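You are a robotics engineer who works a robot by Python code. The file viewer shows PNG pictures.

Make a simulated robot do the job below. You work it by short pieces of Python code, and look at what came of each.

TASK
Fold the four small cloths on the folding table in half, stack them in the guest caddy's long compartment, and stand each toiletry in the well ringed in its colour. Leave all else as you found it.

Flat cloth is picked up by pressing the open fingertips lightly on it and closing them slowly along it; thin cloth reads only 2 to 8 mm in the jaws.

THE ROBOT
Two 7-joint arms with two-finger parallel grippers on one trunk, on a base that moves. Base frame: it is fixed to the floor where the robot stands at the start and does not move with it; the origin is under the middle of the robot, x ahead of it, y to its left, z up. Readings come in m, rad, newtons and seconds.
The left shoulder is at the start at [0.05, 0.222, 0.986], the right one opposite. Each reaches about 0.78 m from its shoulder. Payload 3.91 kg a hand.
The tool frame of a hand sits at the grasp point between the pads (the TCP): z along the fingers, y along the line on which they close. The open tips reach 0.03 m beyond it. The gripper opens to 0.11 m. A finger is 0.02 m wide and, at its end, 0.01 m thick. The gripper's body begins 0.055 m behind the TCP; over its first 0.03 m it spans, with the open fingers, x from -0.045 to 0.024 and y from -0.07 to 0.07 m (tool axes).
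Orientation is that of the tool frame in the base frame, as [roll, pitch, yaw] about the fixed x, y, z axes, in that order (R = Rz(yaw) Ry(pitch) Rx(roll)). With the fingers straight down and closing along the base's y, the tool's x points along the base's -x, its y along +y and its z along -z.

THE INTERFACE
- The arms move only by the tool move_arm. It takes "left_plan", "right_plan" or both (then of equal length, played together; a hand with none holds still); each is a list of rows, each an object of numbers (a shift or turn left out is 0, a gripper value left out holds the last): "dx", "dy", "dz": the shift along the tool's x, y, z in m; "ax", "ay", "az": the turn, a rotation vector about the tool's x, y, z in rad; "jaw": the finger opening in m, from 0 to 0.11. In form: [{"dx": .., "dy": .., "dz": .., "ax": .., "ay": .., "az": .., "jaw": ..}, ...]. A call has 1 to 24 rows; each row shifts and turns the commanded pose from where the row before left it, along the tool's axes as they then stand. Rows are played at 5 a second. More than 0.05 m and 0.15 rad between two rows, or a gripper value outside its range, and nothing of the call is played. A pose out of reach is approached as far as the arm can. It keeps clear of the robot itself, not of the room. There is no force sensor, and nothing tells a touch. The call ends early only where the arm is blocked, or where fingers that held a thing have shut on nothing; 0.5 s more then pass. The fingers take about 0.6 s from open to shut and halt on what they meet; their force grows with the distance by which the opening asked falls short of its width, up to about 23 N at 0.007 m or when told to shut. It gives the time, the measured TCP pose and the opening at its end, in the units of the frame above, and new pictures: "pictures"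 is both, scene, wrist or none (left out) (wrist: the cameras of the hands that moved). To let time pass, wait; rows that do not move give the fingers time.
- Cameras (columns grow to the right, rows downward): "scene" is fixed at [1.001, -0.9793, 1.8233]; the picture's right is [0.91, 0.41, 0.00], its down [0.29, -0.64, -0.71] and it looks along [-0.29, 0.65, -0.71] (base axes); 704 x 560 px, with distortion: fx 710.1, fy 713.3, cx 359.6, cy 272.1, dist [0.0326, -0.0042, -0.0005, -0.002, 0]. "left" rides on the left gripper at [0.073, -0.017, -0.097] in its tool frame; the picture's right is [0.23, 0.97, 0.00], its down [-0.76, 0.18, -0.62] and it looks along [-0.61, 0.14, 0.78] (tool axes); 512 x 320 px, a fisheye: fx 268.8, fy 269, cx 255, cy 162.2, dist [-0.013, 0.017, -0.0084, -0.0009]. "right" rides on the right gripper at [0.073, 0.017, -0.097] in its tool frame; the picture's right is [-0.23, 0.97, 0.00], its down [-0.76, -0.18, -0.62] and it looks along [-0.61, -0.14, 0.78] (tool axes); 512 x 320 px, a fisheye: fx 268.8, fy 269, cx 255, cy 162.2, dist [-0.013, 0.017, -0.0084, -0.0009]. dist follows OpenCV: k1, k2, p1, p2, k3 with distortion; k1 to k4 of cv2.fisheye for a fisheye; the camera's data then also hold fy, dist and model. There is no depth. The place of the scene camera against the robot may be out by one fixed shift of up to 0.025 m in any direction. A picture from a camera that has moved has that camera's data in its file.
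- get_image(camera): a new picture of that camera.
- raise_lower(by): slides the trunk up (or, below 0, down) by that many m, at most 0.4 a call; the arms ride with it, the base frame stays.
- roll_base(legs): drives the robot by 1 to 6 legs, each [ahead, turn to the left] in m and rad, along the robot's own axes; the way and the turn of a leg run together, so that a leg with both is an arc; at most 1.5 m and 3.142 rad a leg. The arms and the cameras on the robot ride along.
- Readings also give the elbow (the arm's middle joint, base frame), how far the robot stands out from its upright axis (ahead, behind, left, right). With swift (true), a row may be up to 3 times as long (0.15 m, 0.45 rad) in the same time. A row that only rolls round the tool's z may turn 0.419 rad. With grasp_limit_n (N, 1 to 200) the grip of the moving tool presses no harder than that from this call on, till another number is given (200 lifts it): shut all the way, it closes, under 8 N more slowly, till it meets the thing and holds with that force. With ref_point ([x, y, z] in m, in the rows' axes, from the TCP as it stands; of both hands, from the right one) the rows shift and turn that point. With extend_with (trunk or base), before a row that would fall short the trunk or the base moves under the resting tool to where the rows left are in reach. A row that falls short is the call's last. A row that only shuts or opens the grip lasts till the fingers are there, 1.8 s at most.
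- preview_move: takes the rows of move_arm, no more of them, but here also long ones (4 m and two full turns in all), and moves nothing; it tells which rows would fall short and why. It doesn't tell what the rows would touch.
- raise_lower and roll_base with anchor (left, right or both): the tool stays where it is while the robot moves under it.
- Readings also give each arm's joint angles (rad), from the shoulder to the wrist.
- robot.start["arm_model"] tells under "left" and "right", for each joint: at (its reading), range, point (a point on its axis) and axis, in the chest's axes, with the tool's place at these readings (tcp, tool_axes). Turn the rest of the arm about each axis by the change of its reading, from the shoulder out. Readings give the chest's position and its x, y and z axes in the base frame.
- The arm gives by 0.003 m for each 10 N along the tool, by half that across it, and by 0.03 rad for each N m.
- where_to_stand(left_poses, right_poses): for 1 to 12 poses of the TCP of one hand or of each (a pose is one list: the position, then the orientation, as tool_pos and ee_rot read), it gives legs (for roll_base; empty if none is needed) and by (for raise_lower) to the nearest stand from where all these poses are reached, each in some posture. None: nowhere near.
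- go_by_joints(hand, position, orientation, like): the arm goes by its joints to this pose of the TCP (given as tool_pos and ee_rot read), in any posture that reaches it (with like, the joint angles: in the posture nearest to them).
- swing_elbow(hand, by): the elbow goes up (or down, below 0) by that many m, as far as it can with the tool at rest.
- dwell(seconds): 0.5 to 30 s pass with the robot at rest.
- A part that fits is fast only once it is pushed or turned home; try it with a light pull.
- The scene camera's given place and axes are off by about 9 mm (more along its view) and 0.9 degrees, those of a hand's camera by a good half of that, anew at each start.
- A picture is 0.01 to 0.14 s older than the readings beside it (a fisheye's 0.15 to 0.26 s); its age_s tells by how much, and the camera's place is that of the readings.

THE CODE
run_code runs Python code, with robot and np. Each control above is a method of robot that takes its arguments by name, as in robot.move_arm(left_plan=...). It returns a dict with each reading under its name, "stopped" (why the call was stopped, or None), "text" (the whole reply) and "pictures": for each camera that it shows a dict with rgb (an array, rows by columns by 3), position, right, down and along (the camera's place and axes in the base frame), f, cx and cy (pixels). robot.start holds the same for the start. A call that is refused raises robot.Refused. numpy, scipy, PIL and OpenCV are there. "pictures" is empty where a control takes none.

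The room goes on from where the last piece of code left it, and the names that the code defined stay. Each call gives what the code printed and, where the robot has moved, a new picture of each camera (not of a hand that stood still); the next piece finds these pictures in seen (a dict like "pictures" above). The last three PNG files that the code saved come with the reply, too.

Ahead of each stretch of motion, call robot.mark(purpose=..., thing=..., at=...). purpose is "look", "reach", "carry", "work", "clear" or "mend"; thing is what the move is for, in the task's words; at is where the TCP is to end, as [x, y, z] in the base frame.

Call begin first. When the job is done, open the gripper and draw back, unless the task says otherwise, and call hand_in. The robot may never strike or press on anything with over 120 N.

Request:
begin()

```text
The code runs in /workdir/runs/start0.
time: 0.0
left_tool_pos: [0.4382, 0.3765, 1.0672]
left_ee_rot: [3.142, 0.0, -3.141]
left_finger_gap: 0.1098
left_joint angles: [-0.456, 2.384, 0.646, 1.251, 2.25, -1.798, 0.206]
left_elbow: [0.163, 0.418, 1.18]
right_tool_pos: [0.2709, -0.3518, 1.0858]
right_ee_rot: [-3.142, -0.002, 3.142]
right_finger_gap: 0.1098
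right_joint angles: [0.246, 2.22, 0.346, 1.84, -0.747, 1.895, -2.695]
right_elbow: [0.023, -0.455, 1.17]
trunk travel left (down, up): [-0.228, 0.255]
robot x, y, heading: [0.0007, -0.0016, -0.0]
stands out: [0.48, 0.29, 0.49, 0.53]
chest position: [0.0, 0.0, 0.9859]
chest axes: [[1.0, 0.0, 0.0], [0.0, 1.0, 0.0], [0.0, 0.0, 1.0]]
at 0 s; pictures: scene, right, left
```

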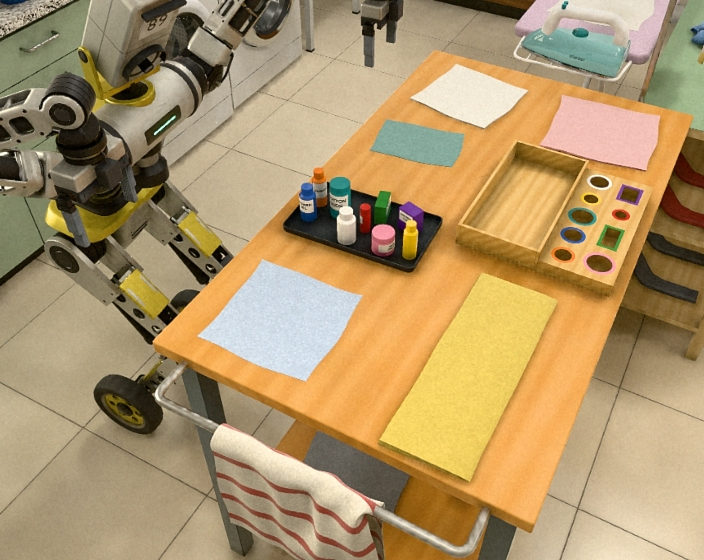

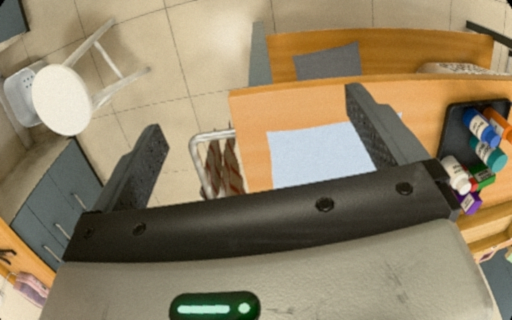

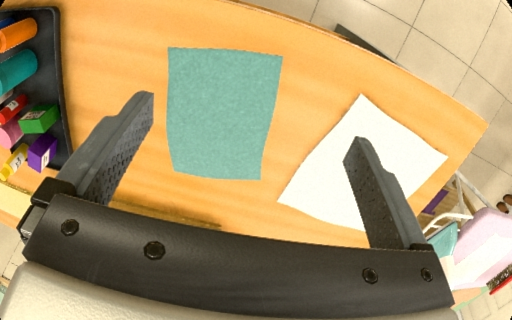

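```python
import json
st=robot.start
print(st.keys())
for k,v in st.items():
    if k not in('pictures',): print(k, v)
for c,p in st['pictures'].items():
    print(c,{k:(v if k!='rgb' else v.shape) for k,v in p.items()})
from PIL import Image
import os
print(os.getcwd(), os.listdir('.'))
im=Image.fromarray(st['pictures']['scene']['rgb'])
im.resize((1408,1120),Image.LANCZOS).save('scene2.png')
im.crop((270,130,670,310)).resize((1600,720),Image.LANCZOS).save('crop.png')
```

```text
dict_keys(['stopped', 'text', 'time', 'left_tool_pos', 'left_ee_rot', 'left_finger_gap', 'left_joint angles', 'left_elbow', 'right_tool_pos', 'right_ee_rot', 'right_finger_gap', 'right_joint angles', 'right_elbow', 'trunk travel left (down, up)', 'robot x, y, heading', 'stands out', 'chest position', 'chest axes', 'pictures', 'arm_model'])
stopped None
text time: 0.0
left_tool_pos: [0.4382, 0.3765, 1.0672]
left_ee_rot: [3.142, 0.0, -3.141]
left_finger_gap: 0.1098
left_joint angles: [-0.456, 2.384, 0.646, 1.251, 2.25, -1.798, 0.206]
left_elbow: [0.163, 0.418, 1.18]
right_tool_pos: [0.2709, -0.3518, 1.0858]
right_ee_rot: [-3.142, -0.002, 3.142]
right_finger_gap: 0.1098
right_joint angles: [0.246, 2.22, 0.346, 1.84, -0.747, 1.895, -2.695]
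right_elbow: [0.023, -0.455, 1.17]
trunk travel left (down, up): [-0.228, 0.255]
robot x, y, heading: [0.0007, -0.0016, -0.0]
stands out: [0.48, 0.29, 0.49, 0.53]
chest position: [0.0, 0.0, 0.9859]
chest axes: [[1.0, 0.0, 0.0], [0.0, 1.0, 0.0], [0.0, 0.0, 1.0]]
time 0.0
left_tool_pos [0.4382, 0.3765, 1.0672]
left_ee_rot [3.142, 0.0, -3.141]
left_finger_gap 0.1098
left_joint angles [-0.456, 2.384, 0.646, 1.251, 2.25, -1.798, 0.206]
left_elbow [0.163, 0.418, 1.18]
right_tool_pos [0.2709, -0.3518, 1.0858]
right_ee_rot [-3.142, -0.002, 3.142]
right_finger_gap 0.1098
right_joint angles [0.246, 2.22, 0.346, 1.84, -0.747, 1.895, -2.695]
right_elbow [0.023, -0.455, 1.17]
trunk travel left (down, up) [-0.228, 0.255]
robot x, y, heading [0.0007, -0.0016, -0.0]
stands out [0.48, 0.29, 0.49, 0.53]
chest position [0.0, 0.0, 0.9859]
chest axes [[1.0, 0.0, 0.0], [0.0, 1.0, 0.0], [0.0, 0.0, 1.0]]
arm_model {'left': {'at': [-0.45588, 2.3836, 0.64664, 1.25175, 2.2499, -1.79717, 0.2063], 'range': [[-1.15192, 2.96706], [-0.40143, 2.56563], [-2.56563, 2.56563], [0.03491, 2.51327], [-2.86234, 2.86234], [-2.00713, 2.00713], [-3.00197, 3.00197]], 'point': [[0.05, 0.1578, 0.0], [0.05, 0.2222, 0.0], [0.0785, 0.2836, 0.0582], [0.1631, 0.4181, 0.1945], [0.2515, 0.4155, 0.2274], [0.4383, 0.3764, 0.2713], [0.4383, 0.3764, 0.2163]], 'axis': [[0.0, -1.0, 0.0], [0.8979, 0.0, -0.4402], [-0.3197, -0.6875, -0.6521], [0.2994, 0.5796, -0.7579], [-0.9539, 0.1997, -0.2241], [-0.2048, -0.9788, -0.0008], [0.0002, -0.0008, 1.0]], 'slides': [False, False, False, False, False, False, False], 'tcp': [0.4382, 0.3765, 0.0813], 'tool_axes': [[-1.0, 0.0, 0.0002], [0.0, 1.0, 0.0008], [-0.0002, 0.0008, -1.0]]}, 'right': {'at': [0.24609, 2.22006, 0.34575, 1.83923, -0.74683, 1.89543, -2.69566], 'range': [[-1.15192, 2.96706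], [-0.40143, 2.56563], [-2.56563, 2.56563], [0.03491, 2.51327], [-2.86234, 2.86234], [-2.00713, 2.00713], [-3.00197, 3.00197]], 'point': [[0.05, -0.1578, 0.0], [0.05, -0.2222, 0.0], [0.0368, -0.2934, 0.0523], [0.0231, -0.4552, 0.1843], [0.1036, -0.4318, 0.2275], [0.2711, -0.3517, 0.2898], [0.2711, -0.3517, 0.2348]], 'axis': [[0.0, -1.0, 0.0], [-0.9699, 0.0, -0.2436], [-0.1473, -0.7966, 0.5863], [-0.5113, 0.5688, 0.6442], [0.8554, 0.4088, 0.318], [-0.4313, 0.9022, 0.0003], [-0.001, -0.0002, -1.0]], 'slides': [False, False, False, False, False, False, False], 'tcp': [0.2709, -0.3518, 0.0998], 'tool_axes': [[-1.0, 0.0001, 0.001], [0.0001, 1.0, -0.0002], [-0.001, -0.0002, -1.0]]}}
scene {'position': array([ 1.001 , -0.9793,  1.8233]), 'right': array([0.9123, 0.4095, 0.    ]), 'down': array([ 0.289 , -0.6438, -0.7085]), 'along': array([-0.2902,  0.6464, -0.7057]), 'f': 710.1, 'cx': 359.6, 'cy': 272.1, 'fy': 713.3, 'dist': array([ 0.0326, -0.0042, -0.0005, -0.002 ,  0.    ]), 'model': 'radial', 'age_s': 0.065, 'rgb': (560, 704, 3)}
right {'position': array([ 0.1981, -0.3356,  1.1836]), 'right': array([ 2.271e-01,  9.739e-01, -8.000e-04]), 'down': array([ 0.7624, -0.1772,  0.6224]), 'along': array([ 0.6059, -0.142 , -0.7827]), 'f': 268.8, 'cx': 255.0, 'cy': 162.2, 'fy': 269.0, 'dist': array([-0.013 ,  0.017 , -0.0084, -0.0009]), 'model': 'fisheye', 'age_s': 0.237, 'rgb': (320, 512, 3)}
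left {'position': array([0.3658, 0.3594, 1.1641]), 'right': array([-2.274e-01,  9.738e-01,  5.000e-04]), 'down': array([0.7617, 0.1775, 0.6231]), 'along': array([ 0.6067,  0.142 , -0.7822]), 'f': 268.8, 'cx': 255.0, 'cy': 162.2, 'fy': 269.0, 'dist': array([-0.013 ,  0.017 , -0.0084, -0.0009]), 'model': 'fisheye', 'age_s': 0.219, 'rgb': (320, 512, 3)}
/workdir/runs/start0 ['now.json', '.link', '.new', '.mark', '.shown', 'printed.txt', 'pics']
at 0 s; pictures: scene2.png, crop.png
```

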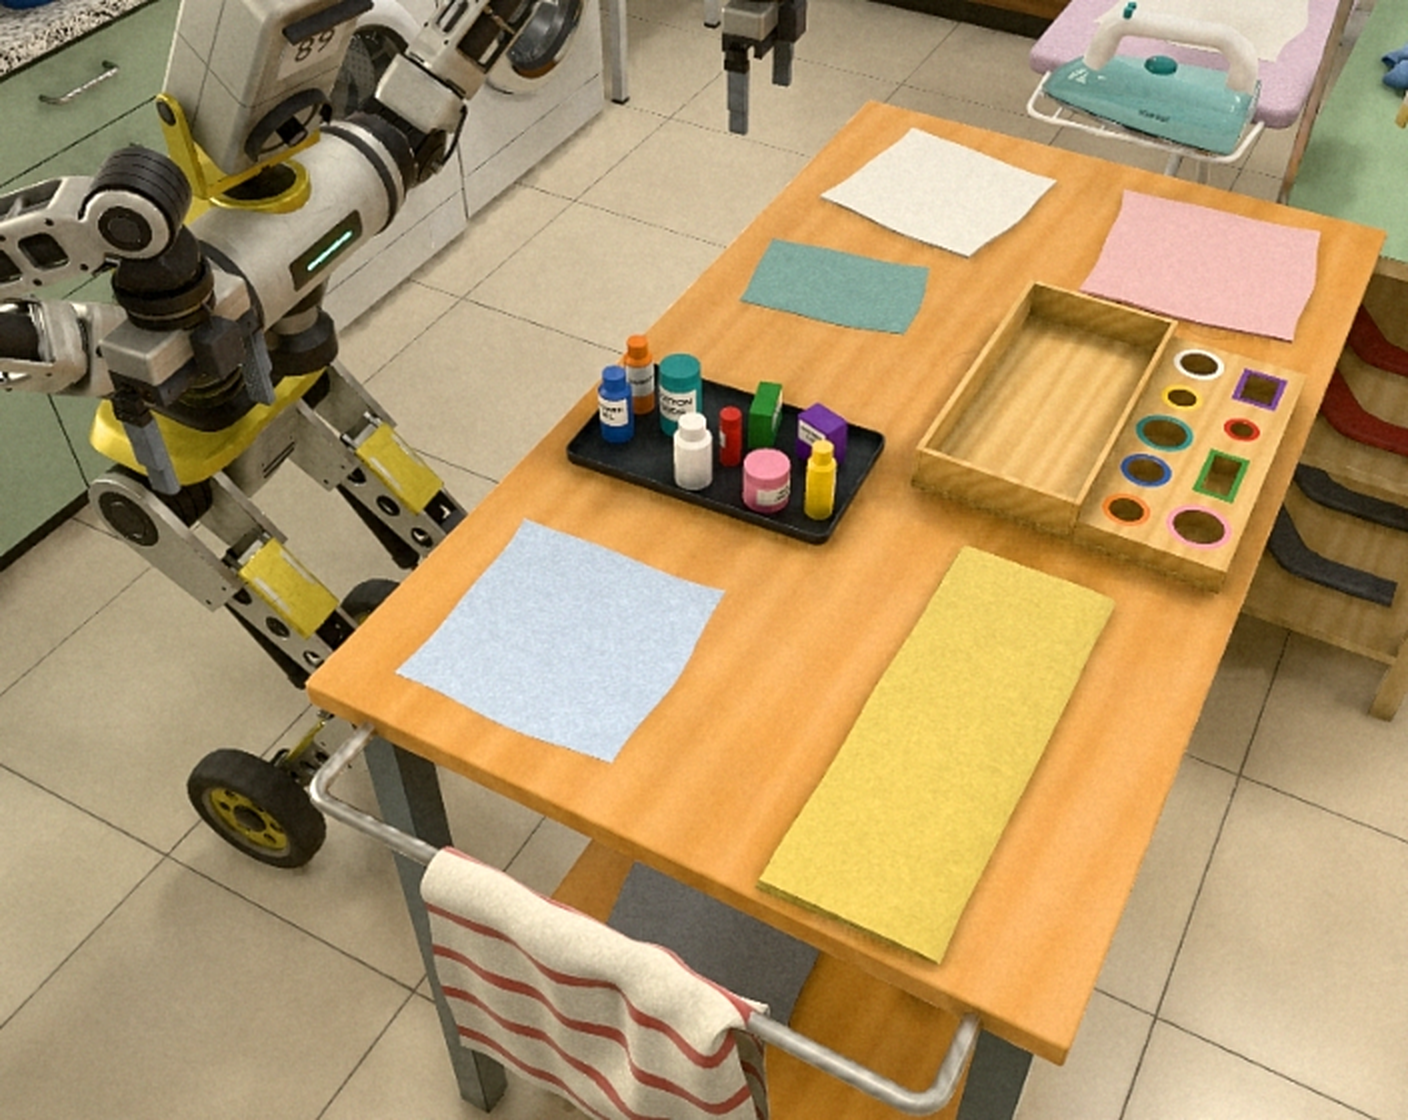

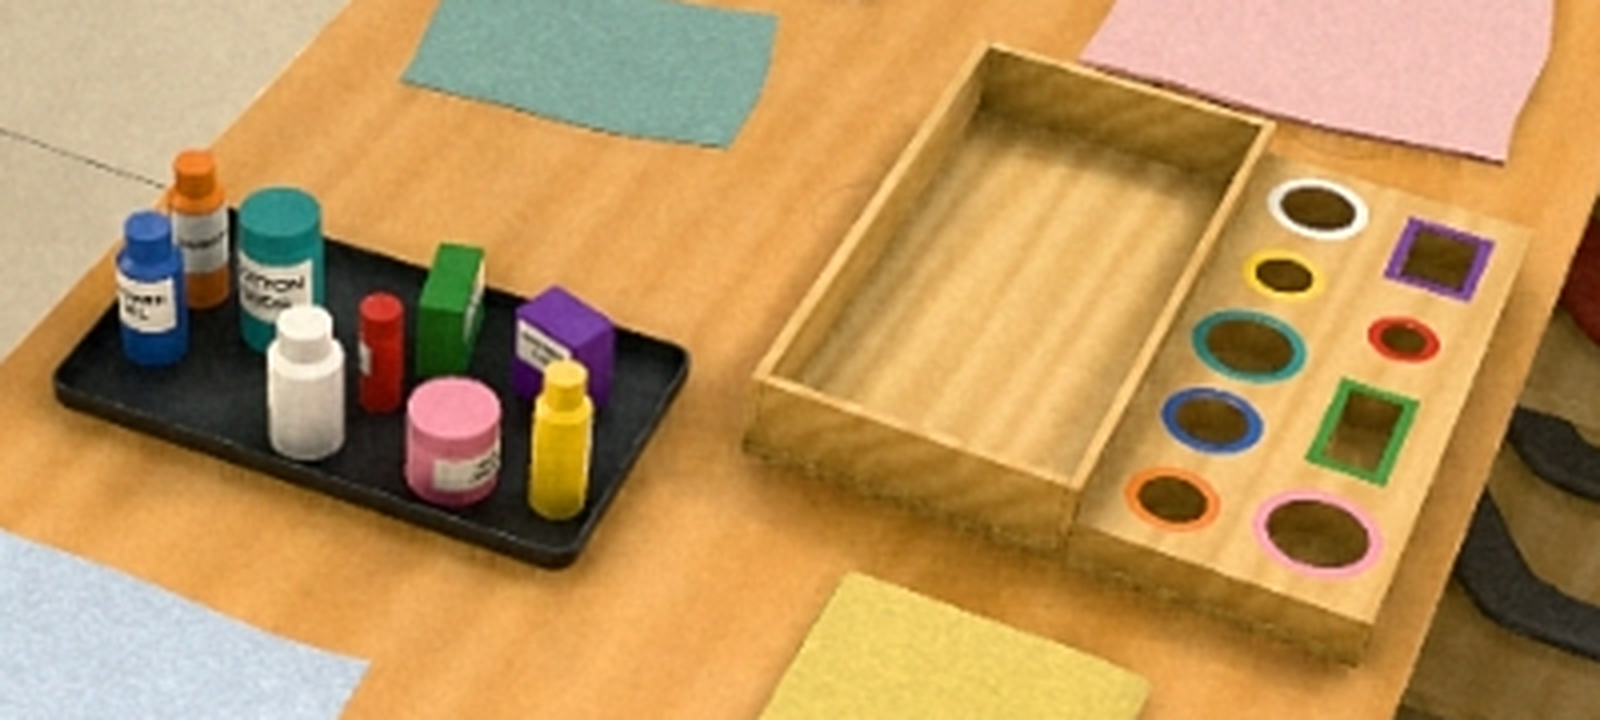

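```python
import cv2, numpy as np
from scipy.spatial.transform import Rotation as Rot
from scipy.optimize import least_squares
np.set_printoptions(precision=4,suppress=True,linewidth=150)
def K(p): return np.array([[p['f'],0,p['cx']],[0,p['fy'],p['cy']],[0,0,1.]])
def Rm(p):
    M=np.array([p['right'],p['down'],p['along']],float).T
    U,_,V=np.linalg.svd(M); return U@V
def ray(p,uv):
    uv=np.array(uv,float).reshape(-1,1,2)
    if p['model']=='fisheye': n=cv2.fisheye.undistortPoints(uv,K(p),np.array(p['dist'],float))
    else: n=cv2.undistortPoints(uv,K(p),np.array(p['dist'],float))
    n=n.reshape(-1,2); d=np.c_[n,np.ones(len(n))]@Rm(p).T
    return d/np.linalg.norm(d,axis=1,keepdims=True)
def proj(p,X):
    X=np.array(X,float).reshape(-1,3); Xc=(X-p['position'])@Rm(p)
    if p['model']=='fisheye':
        r=np.hypot(Xc[:,0],Xc[:,1]); th=np.arctan2(r,Xc[:,2]); k=p['dist']
        thd=th*(1+k[0]*th**2+k[1]*th**4+k[2]*th**6+k[3]*th**8)
        s=thd/np.maximum(r,1e-12)
        return np.c_[p['f']*Xc[:,0]*s+p['cx'],p['fy']*Xc[:,1]*s+p['cy']]
    uv,_=cv2.projectPoints(Xc.reshape(-1,1,3),np.zeros(3),np.zeros(3),K(p),np.array(p['dist'],float))
    return uv.reshape(-1,2)
def onz(p,uv,z):
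    d=ray(p,uv); t=(z-p['position'][2])/d[:,2]
    return p['position']+d*t[:,None]
def tri(obs):
    A=np.zeros((3,3));b=np.zeros(3)
    for p,uv in obs:
        d=ray(p,uv)[0];M=np.eye(3)-np.outer(d,d);A+=M;b+=M@p['position']
    X=np.linalg.solve(A,b)
    return X,[float(np.linalg.norm(np.cross(X-p['position'],ray(p,uv)[0]))) for p,uv in obs]
def zoom(p,box,s,name,pts=None,grid=20):
    x0,y0,x1,y1=box
    im=cv2.resize(p['rgb'][y0:y1,x0:x1],None,fx=s,fy=s,interpolation=cv2.INTER_CUBIC).copy()
    if grid:
        for x in range((x0+grid-1)//grid*grid,x1,grid):
            X=int((x-x0+.5)*s); cv2.line(im,(X,0),(X,8),(255,0,0),1); cv2.putText(im,str(x),(X-10,20),0,0.4,(255,0,0),1)
        for y in range((y0+grid-1)//grid*grid,y1,grid):
            Y=int((y-y0+.5)*s); cv2.line(im,(0,Y),(8,Y),(255,0,0),1); cv2.putText(im,str(y),(10,Y+4),0,0.4,(255,0,0),1)
    if pts is not None:
        for u,v in np.array(pts).reshape(-1,2):
            cv2.circle(im,(int(round((u-x0+.5)*s)),int(round((v-y0+.5)*s))),2,(255,0,255),-1)
    Image.fromarray(im).save(name)
S0=st['pictures']['scene'];L0=st['pictures']['left'];R0=st['pictures']['right']
zoom(L0,(0,0,512,320),3,'l.png');zoom(R0,(0,0,512,320),3,'r.png')
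for nm,a,b in [('teal1',(370.5,150.5),(168,47)),('teal2',(386,119.5),(283,56)),('teal3',(464,133),(260,180)),('teal4',(452.5,166),(174,177)),('w1',(410.5,97),(361,94)),('w2',(455.5,63.5),(448,157)),('w4',(485,127.5),(277,201)),('tablecorner',(435,50),(487,123))]:
    print(nm,tri([(S0,a),(L0,b)]))
for nm,a,b in [('b1',(198,335.5),(268,131)),('b2',(262,259.5),(402,113)),('tc',(153,341),(229,91))]:
    print(nm,tri([(S0,a),(R0,b)]))
```

```text
teal1 (array([0.4613, 0.2774, 0.8572]), [0.003136333459095497, 0.003136333459095619])
teal2 (array([0.4451, 0.4124, 0.8564]), [0.0022075719076280753, 0.002207571907628092])
teal3 (array([0.6389, 0.4323, 0.8574]), [0.0024860642604757777, 0.002486064260475639])
teal4 (array([0.6584, 0.2976, 0.8602]), [0.0006096614097891948, 0.0006096614097892979])
w1 (array([0.4646, 0.5248, 0.8599]), [0.003500229454344025, 0.003500229454344053])
w2 (array([0.515 , 0.7402, 0.8583]), [0.0002199147629665624, 0.00021991476296678698])
w4 (array([0.6783, 0.4717, 0.8587]), [0.0032233971597180606, 0.0032233971597181877])
tablecorner (array([0.4312, 0.8083, 0.8448]), [0.0020236207136289036, 0.0020236207136290034])
b1 (array([ 0.4048, -0.3594,  0.8548]), [0.005727511789263704, 0.0057275117892636816])
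b2 (array([ 0.4145, -0.1482,  0.8547]), [0.0072594918695842, 0.007259491869584292])
tc (array([ 0.3343, -0.3978,  0.8485]), [0.006254253418729658, 0.006254253418729598])
at 0 s; pictures: l.png, r.png
```

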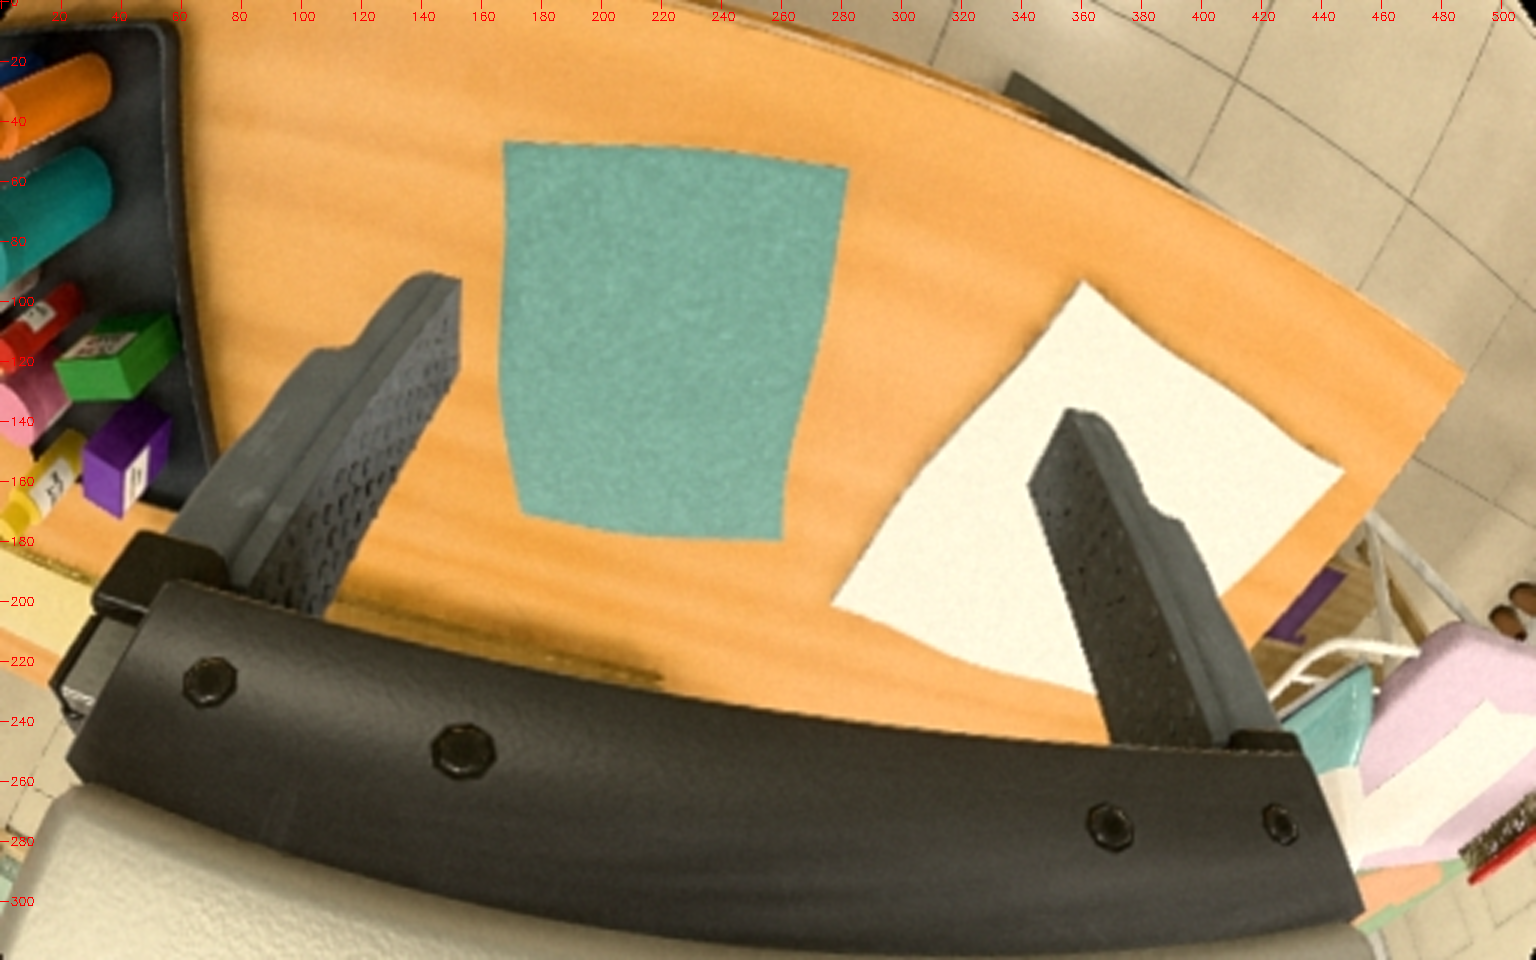

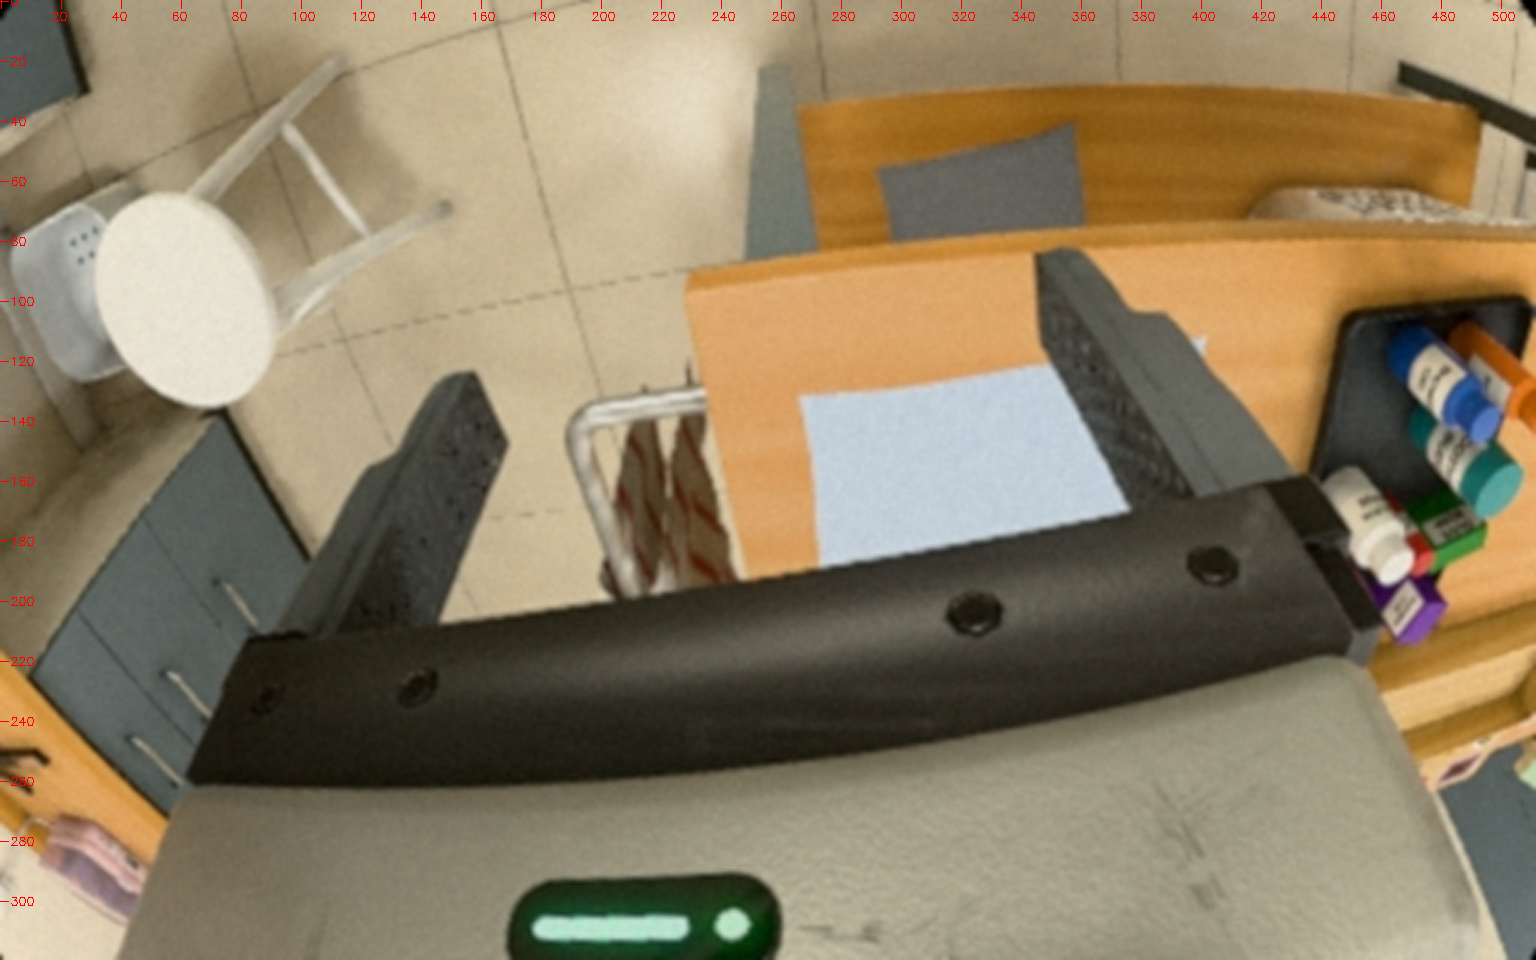

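```python
def grab(cam,n=6):
    ims=[];p=None
    for i in range(n):
        r=robot.get_image(camera=cam)
        p=r['pictures'][cam] if 'pictures' in r else r
        ims.append(p['rgb'].astype(np.float32))
    p=dict(p);p['rgb']=np.clip(np.mean(ims,0)+.5,0,255).astype(np.uint8);return p
r=robot.get_image(camera='scene');print(r.keys(), r.get('text'))
SA=grab('scene',10);LA=grab('left',6);RA=grab('right',6)
def ortho(p,z,xr,yr,res,name=None,grid=0.05,pts=None):
    # picture: up = +x, left = +y
    xs=np.arange(xr[1],xr[0],-res);ys=np.arange(yr[1],yr[0],-res)
    Y,X=np.meshgrid(ys,xs)
    uv=proj(p,np.c_[X.ravel(),Y.ravel(),np.full(X.size,z)]).astype(np.float32)
    im=cv2.remap(p['rgb'],uv[:,0].reshape(X.shape),uv[:,1].reshape(X.shape),cv2.INTER_CUBIC)
    if name:
        o=im.copy();ov=o.copy()
        for x in np.arange(np.ceil(xr[0]/grid)*grid,xr[1],grid):
            r_=int(round((xr[1]-x)/res));cv2.line(ov,(0,r_),(o.shape[1],r_),(0,0,0),1);cv2.putText(o,'%.2f'%x,(2,r_-2),0,0.45,(255,0,0),1);cv2.putText(ov,'%.2f'%x,(2,r_-2),0,0.45,(255,0,0),1)
        for y in np.arange(np.ceil(yr[0]/grid)*grid,yr[1],grid):
            c_=int(round((yr[1]-y)/res));cv2.line(ov,(c_,0),(c_,o.shape[0]),(0,0,0),1);cv2.putText(o,'%.2f'%y,(c_+2,12),0,0.4,(255,0,0),1);cv2.putText(ov,'%.2f'%y,(c_+2,12),0,0.4,(255,0,0),1)
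        o=cv2.addWeighted(o,0.78,ov,0.22,0)
        if pts is not None:
            for q in pts: cv2.circle(o,(int(round((yr[1]-q[1])/res)),int(round((xr[1]-q[0])/res))),3,(255,0,255),-1)
        Image.fromarray(o).save(name)
    return im
ortho(SA,0.856,(0.25,1.2),(-0.55,0.9),0.001,'o.png');
zoom(SA,(270,150,460,280),8,'tray.png',grid=10);zoom(SA,(445,130,665,305),7,'caddy.png',grid=10)
print(r['time'] if 'time' in r else '')
```

```text
dict_keys(['stopped', 'text', 'taken', 'pictures']) taken
at 0 s; pictures: o.png, tray.png, caddy.png
```

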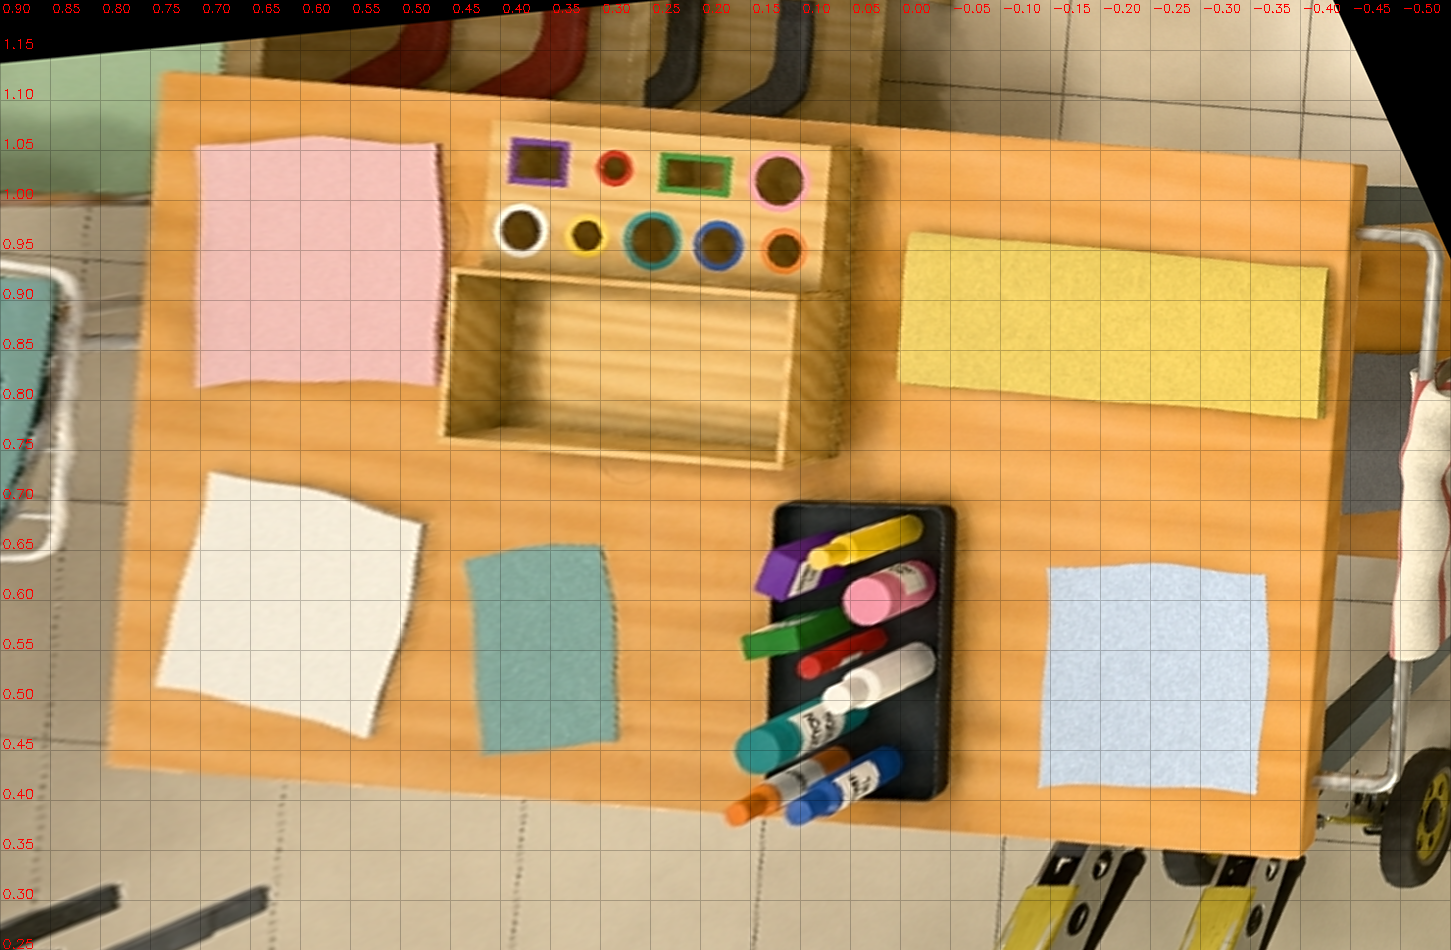

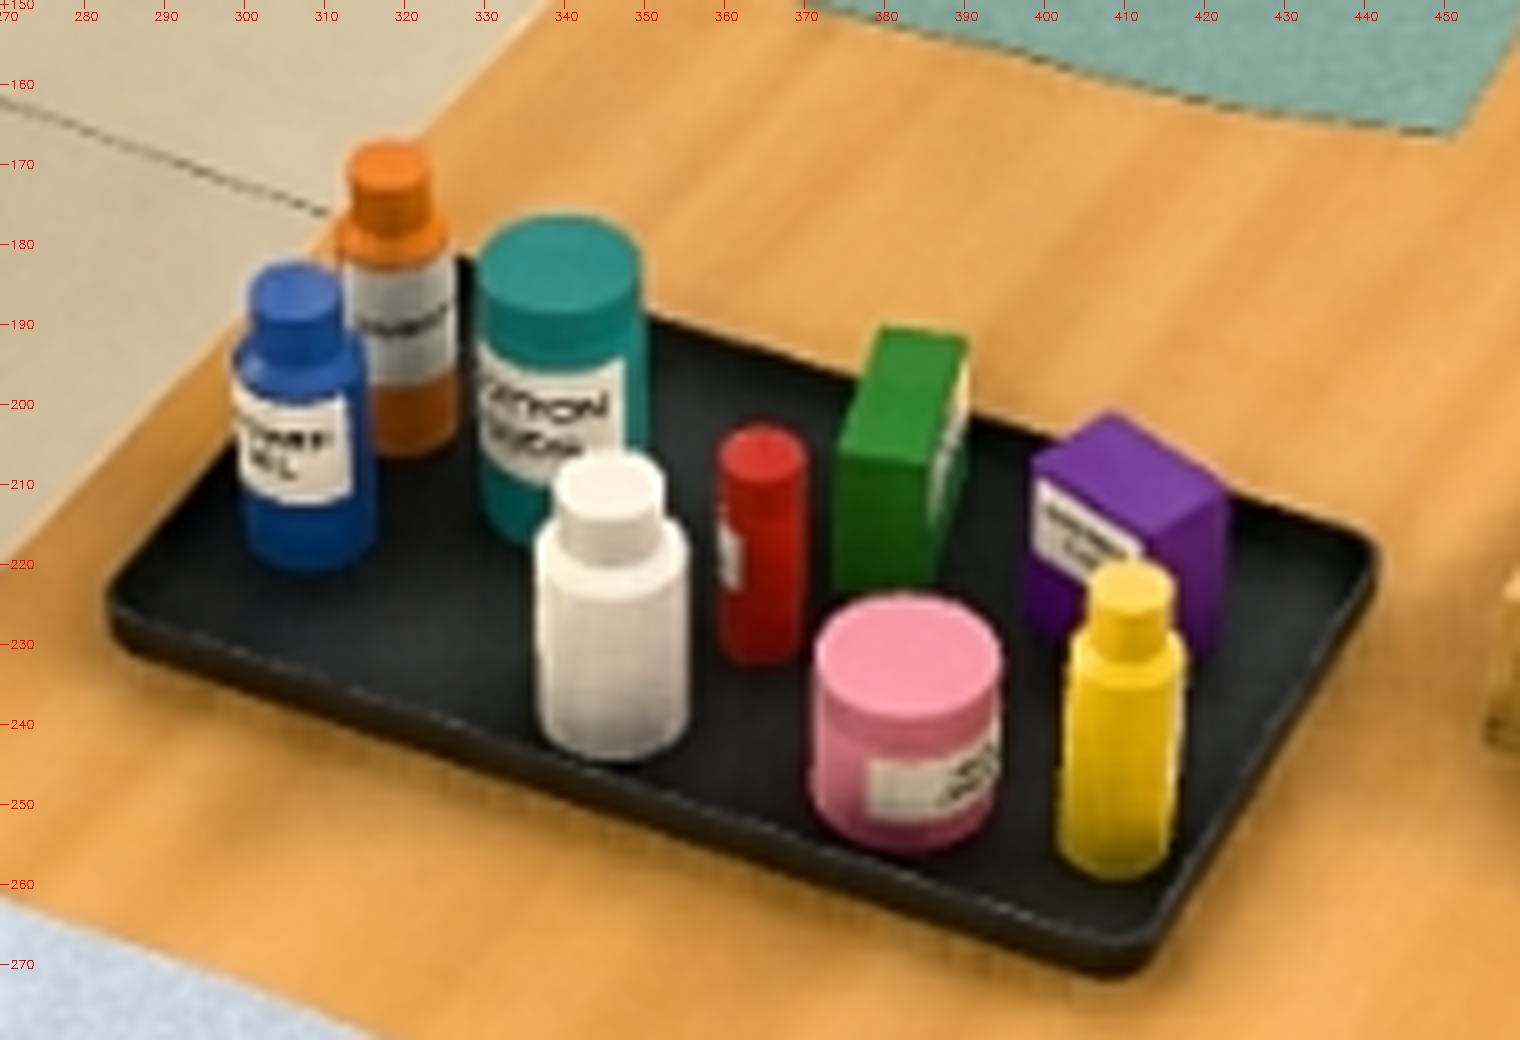

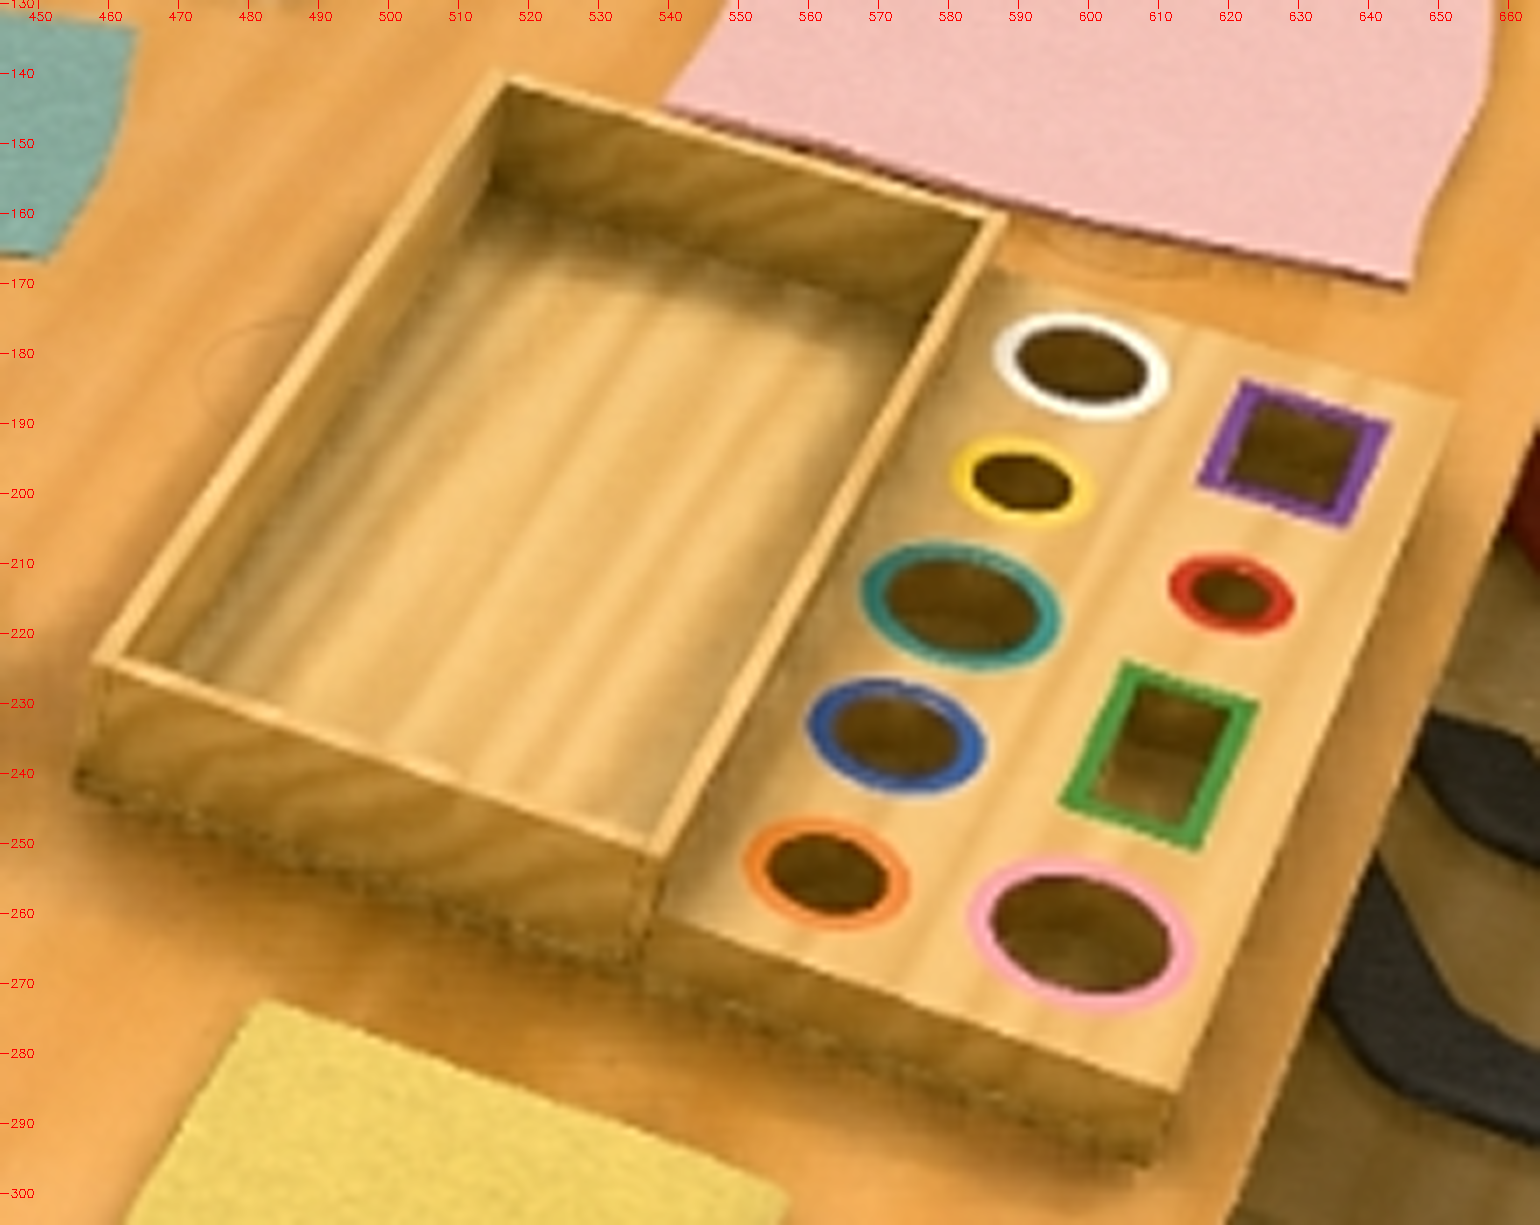

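```python
print(onz(SA,[(692,358),(240,556),(128,432),(185,320),(530,560)],0))
def eul(R): return Rot.from_matrix(R).as_euler('xyz')
def toolR(yaw=0,tilt=0,tdir=0):
    # fingers down; yaw about world z; then lean the fingers by tilt toward world heading tdir
    R=Rot.from_euler('z',yaw).as_matrix()@np.diag([-1.,1,-1])
    ax=np.array([np.sin(tdir),-np.cos(tdir),0])
    return Rot.from_rotvec(ax*tilt).as_matrix()@R
print(toolR(0,0.5)[:,2])
for P in [(1.02,0.08,0.94),(1.035,0.3,0.94),(0.96,0.2,0.94),(0.84,0.23,0.9),(0.94,0.6,0.89)]:
  for tilt in [0,0.5,0.9,1.2]:
    pose=list(P)+list(eul(toolR(0,tilt)))
    try:
        r=robot.where_to_stand(left_poses=[pose]);print(P,tilt,r['text'] if r else r)
    except Exception as e: print('err',e)
zoom(SA,(0,0,352,560),2,'rob.png',grid=50)
zoom(RA,(0,0,512,320),3,'r.png');
```

```text
[[ 1.3923  0.7735 -0.    ]
 [ 0.3941 -0.3816  0.    ]
 [-0.0994 -0.1977 -0.    ]
 [-0.1957  0.2382  0.    ]
 [ 1.082  -0.0847  0.    ]]
[ 0.4794  0.     -0.8776]
(1.02, 0.08, 0.94) 0 legs: None
by: None
(1.02, 0.08, 0.94) 0.5 legs: None
by: None
(1.02, 0.08, 0.94) 0.9 legs: None
by: None
(1.02, 0.08, 0.94) 1.2 legs: [[0.075, 0.0], [0.0, -1.047]]
by: 0.0
(1.035, 0.3, 0.94) 0 legs: None
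by: None
(1.035, 0.3, 0.94) 0.5 legs: None
by: None
(1.035, 0.3, 0.94) 0.9 legs: None
by: None
(1.035, 0.3, 0.94) 1.2 legs: [[0.0, 1.326], [0.6185, 0.0], [0.0, -2.897]]
by: 0.0
(0.96, 0.2, 0.94) 0 legs: None
by: None
(0.96, 0.2, 0.94) 0.5 legs: None
by: None
(0.96, 0.2, 0.94) 0.9 legs: [[0.0, 0.785], [0.1061, 0.0], [0.0, -1.833]]
by: 0.0
(0.96, 0.2, 0.94) 1.2 legs: [[0.0, 0.785], [0.1061, 0.0], [0.0, -1.833]]
by: 0.0
(0.84, 0.23, 0.9) 0 legs: [[0.0, 1.107], [0.1677, 0.0], [0.0, -2.154]]
by: 0.1
(0.84, 0.23, 0.9) 0.5 legs: [[0.0, 0.785], [0.1061, 0.0], [0.0, -1.833]]
by: 0.0
(0.84, 0.23, 0.9) 0.9 legs: [[0.075, 0.0], [0.0, -0.524]]
by: 0.0
(0.84, 0.23, 0.9) 1.2 legs: [[0.075, 0.0], [0.0, -0.524]]
by: 0.0
(0.94, 0.6, 0.89) 0 legs: None
by: None
(0.94, 0.6, 0.89) 0.5 legs: [[0.0, 1.326], [0.6185, 0.0], [0.0, -2.374]]
by: 0.0
(0.94, 0.6, 0.89) 0.9 legs: [[0.0, 1.326], [0.6185, 0.0], [0.0, -2.374]]
by: 0.0
(0.94, 0.6, 0.89) 1.2 legs: [[0.0, 1.405], [0.4562, 0.0], [0.0, -2.452]]
by: 0.0
at 0 s; pictures: scene, rob.png, r.png
```

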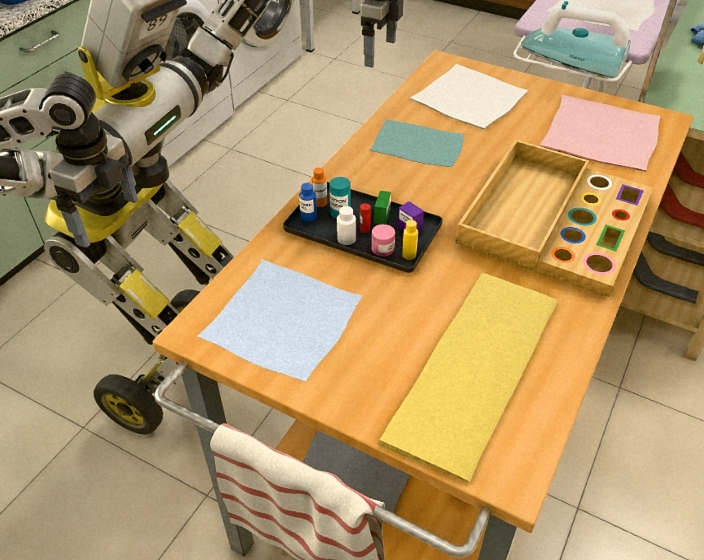

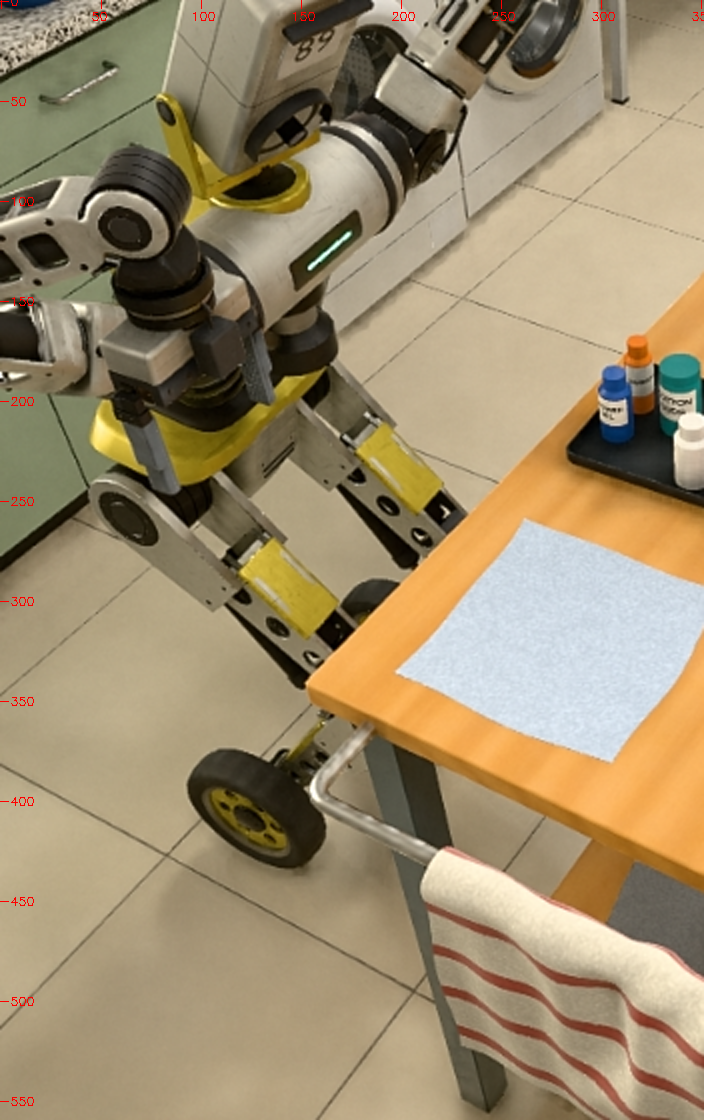

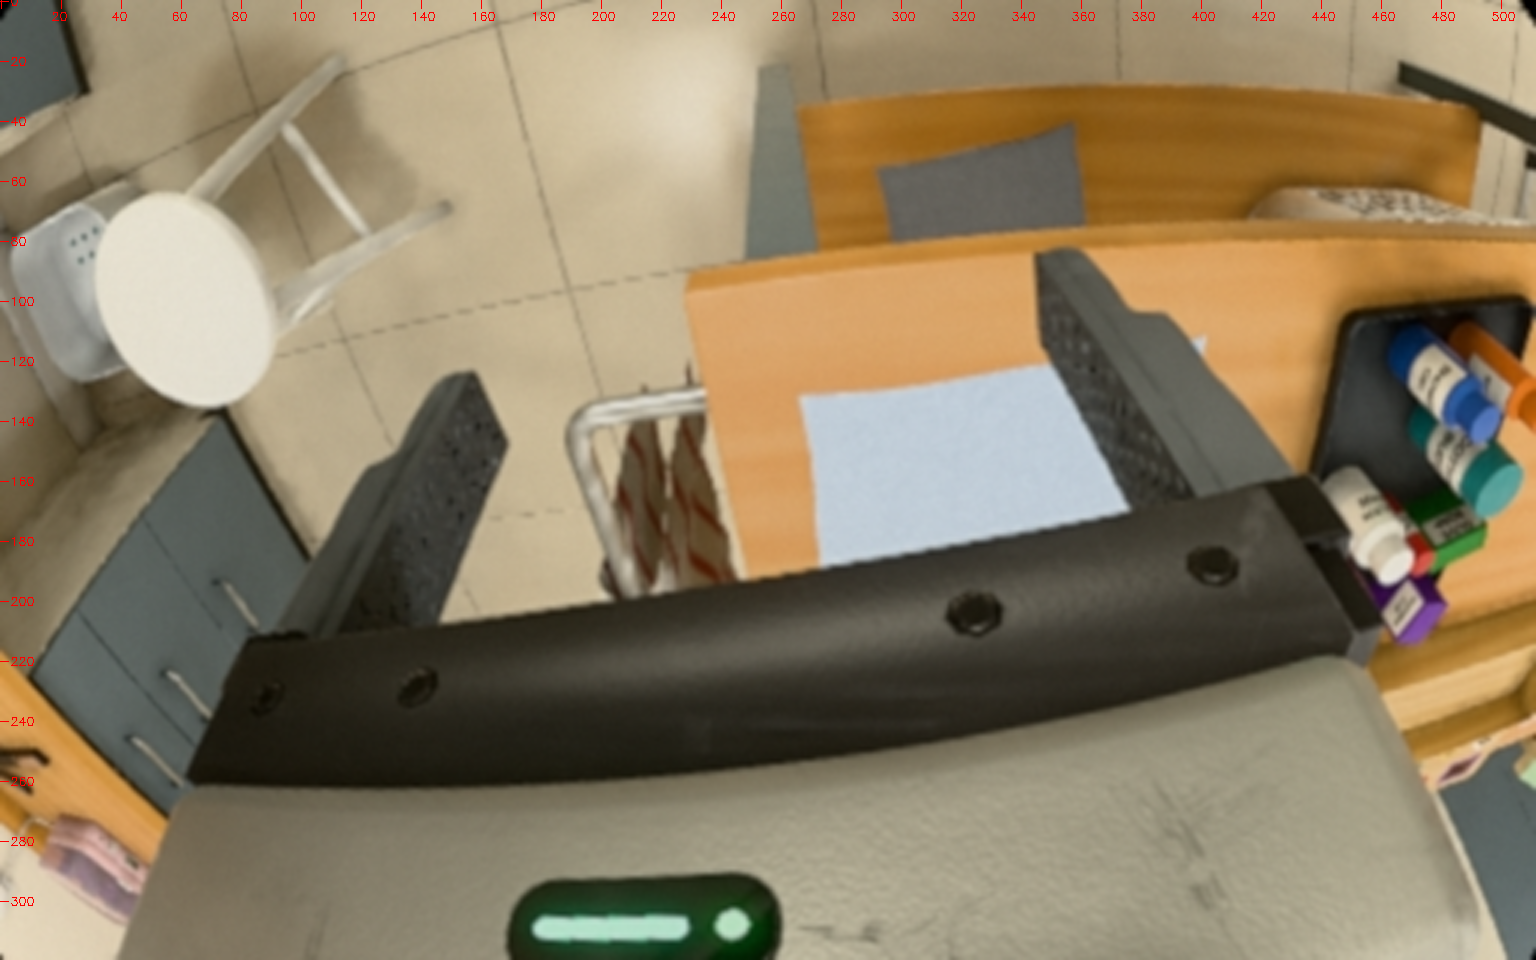

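```python
def sym(a,b):
    f=lambda x: np.r_[proj(SA,[x[0],-x[1],x[2]])[0]-a,proj(SA,[x[0],x[1],x[2]])[0]-b]
    s=least_squares(f,[0,0.2,0.5]);return s.x,s.fun
for a,b in [((118,281),(193,211)),((137,268),(178,222)),((150,320),(222,243)),((169,301),(205,258)),((150,341),(203,282)),((112,374),(188,290))]:
    print(sym(np.array(a),np.array(b)))
def ony(p,uv,y):
    d=ray(p,uv); t=(y-p['position'][1])/d[:,1]
    return p['position']+d*t[:,None]
for y in(-0.2,-0.23,-0.26): print(y,ony(SA,[(63,255),(126,405),(162,409),(94,398),(46,220)],y))
print('chest light',ony(SA,[(165,126),(147,50),(135,215),(140,232)],0))
zoom(SA,(30,150,280,450),5,'rob.png',grid=20)
zoom(SA,(150,330,560,560),3,'leg.png',grid=20)
# table leg and shelf from right cam
print('leg foot',onz(RA,[(253,22),(263,21)],0))
print('grey cloth corner',tri([(SA,(317,432)),(RA,(358,40))]))
for z in (0.15,0.2,0.25,0.3): print(z,onz(RA,[(266,36),(380,29),(493,36)],z),onz(SA,[(277,448),(296,421)],z))
```

```text
(array([0.0136, 0.1467, 0.6286]), array([ 1.8918,  1.8232, -2.1159, -2.0287]))
(array([0.016 , 0.0884, 0.6282]), array([-0.787 , -0.7561,  0.8419,  0.8064]))
(array([0.0834, 0.154 , 0.5337]), array([ 1.3347,  1.1643, -1.4957, -1.2991]))
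(array([0.0826, 0.0822, 0.5346]), array([-0.4034, -0.3518,  0.4286,  0.373 ]))
(array([0.021 , 0.1199, 0.3885]), array([ 0.8125,  0.6908, -0.883 , -0.7484]))
(array([-0.0951,  0.1764,  0.2533]), array([ 0.9719,  0.8396, -1.0909, -0.9382]))
-0.2 [[-0.0683 -0.2     0.732 ]
 [-0.0589 -0.2     0.1644]
 [ 0.0745 -0.2     0.2246]
 [-0.1802 -0.2     0.1276]
 [-0.0766 -0.2     0.8306]]
-0.23 [[-0.0272 -0.23    0.7741]
 [-0.0181 -0.23    0.2283]
 [ 0.1101 -0.23    0.2861]
 [-0.1347 -0.23    0.1928]
 [-0.0352 -0.23    0.8688]]
-0.26 [[ 0.014  -0.26    0.8161]
 [ 0.0227 -0.26    0.2921]
 [ 0.1458 -0.26    0.3477]
 [-0.0892 -0.26    0.2581]
 [ 0.0063 -0.26    0.907 ]]
chest light [[ 0.1222 -0.      0.9979]
 [ 0.1211 -0.      1.1647]
 [-0.0323  0.      0.7055]
 [-0.0323  0.      0.6509]]
leg foot [[ 0.3693 -0.3853  0.    ]
 [ 0.3744 -0.3428  0.    ]]
grey cloth corner (array([ 0.4696, -0.0239,  0.1635]), [0.03491233021118136, 0.034912330211181404])
0.15 [[ 0.4128 -0.3437  0.15  ]
 [ 0.4506  0.1166  0.15  ]
 [ 0.4957  0.7865  0.15  ]] [[ 0.3834 -0.1416  0.15  ]
 [ 0.3904 -0.0466  0.15  ]]
0.2 [[ 0.4024 -0.3434  0.2   ]
 [ 0.4384  0.0947  0.2   ]
 [ 0.4813  0.7323  0.2   ]] [[ 0.4019 -0.1666  0.2   ]
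 [ 0.4086 -0.0745  0.2   ]]
0.25 [[ 0.3921 -0.343   0.25  ]
 [ 0.4262  0.0728  0.25  ]
 [ 0.4669  0.678   0.25  ]] [[ 0.4203 -0.1916  0.25  ]
 [ 0.4269 -0.1024  0.25  ]]
0.3 [[ 0.3817 -0.3426  0.3   ]
 [ 0.414   0.051   0.3   ]
 [ 0.4525  0.6237  0.3   ]] [[ 0.4388 -0.2167  0.3   ]
 [ 0.4451 -0.1302  0.3   ]]
at 0 s; pictures: rob.png, leg.png
```

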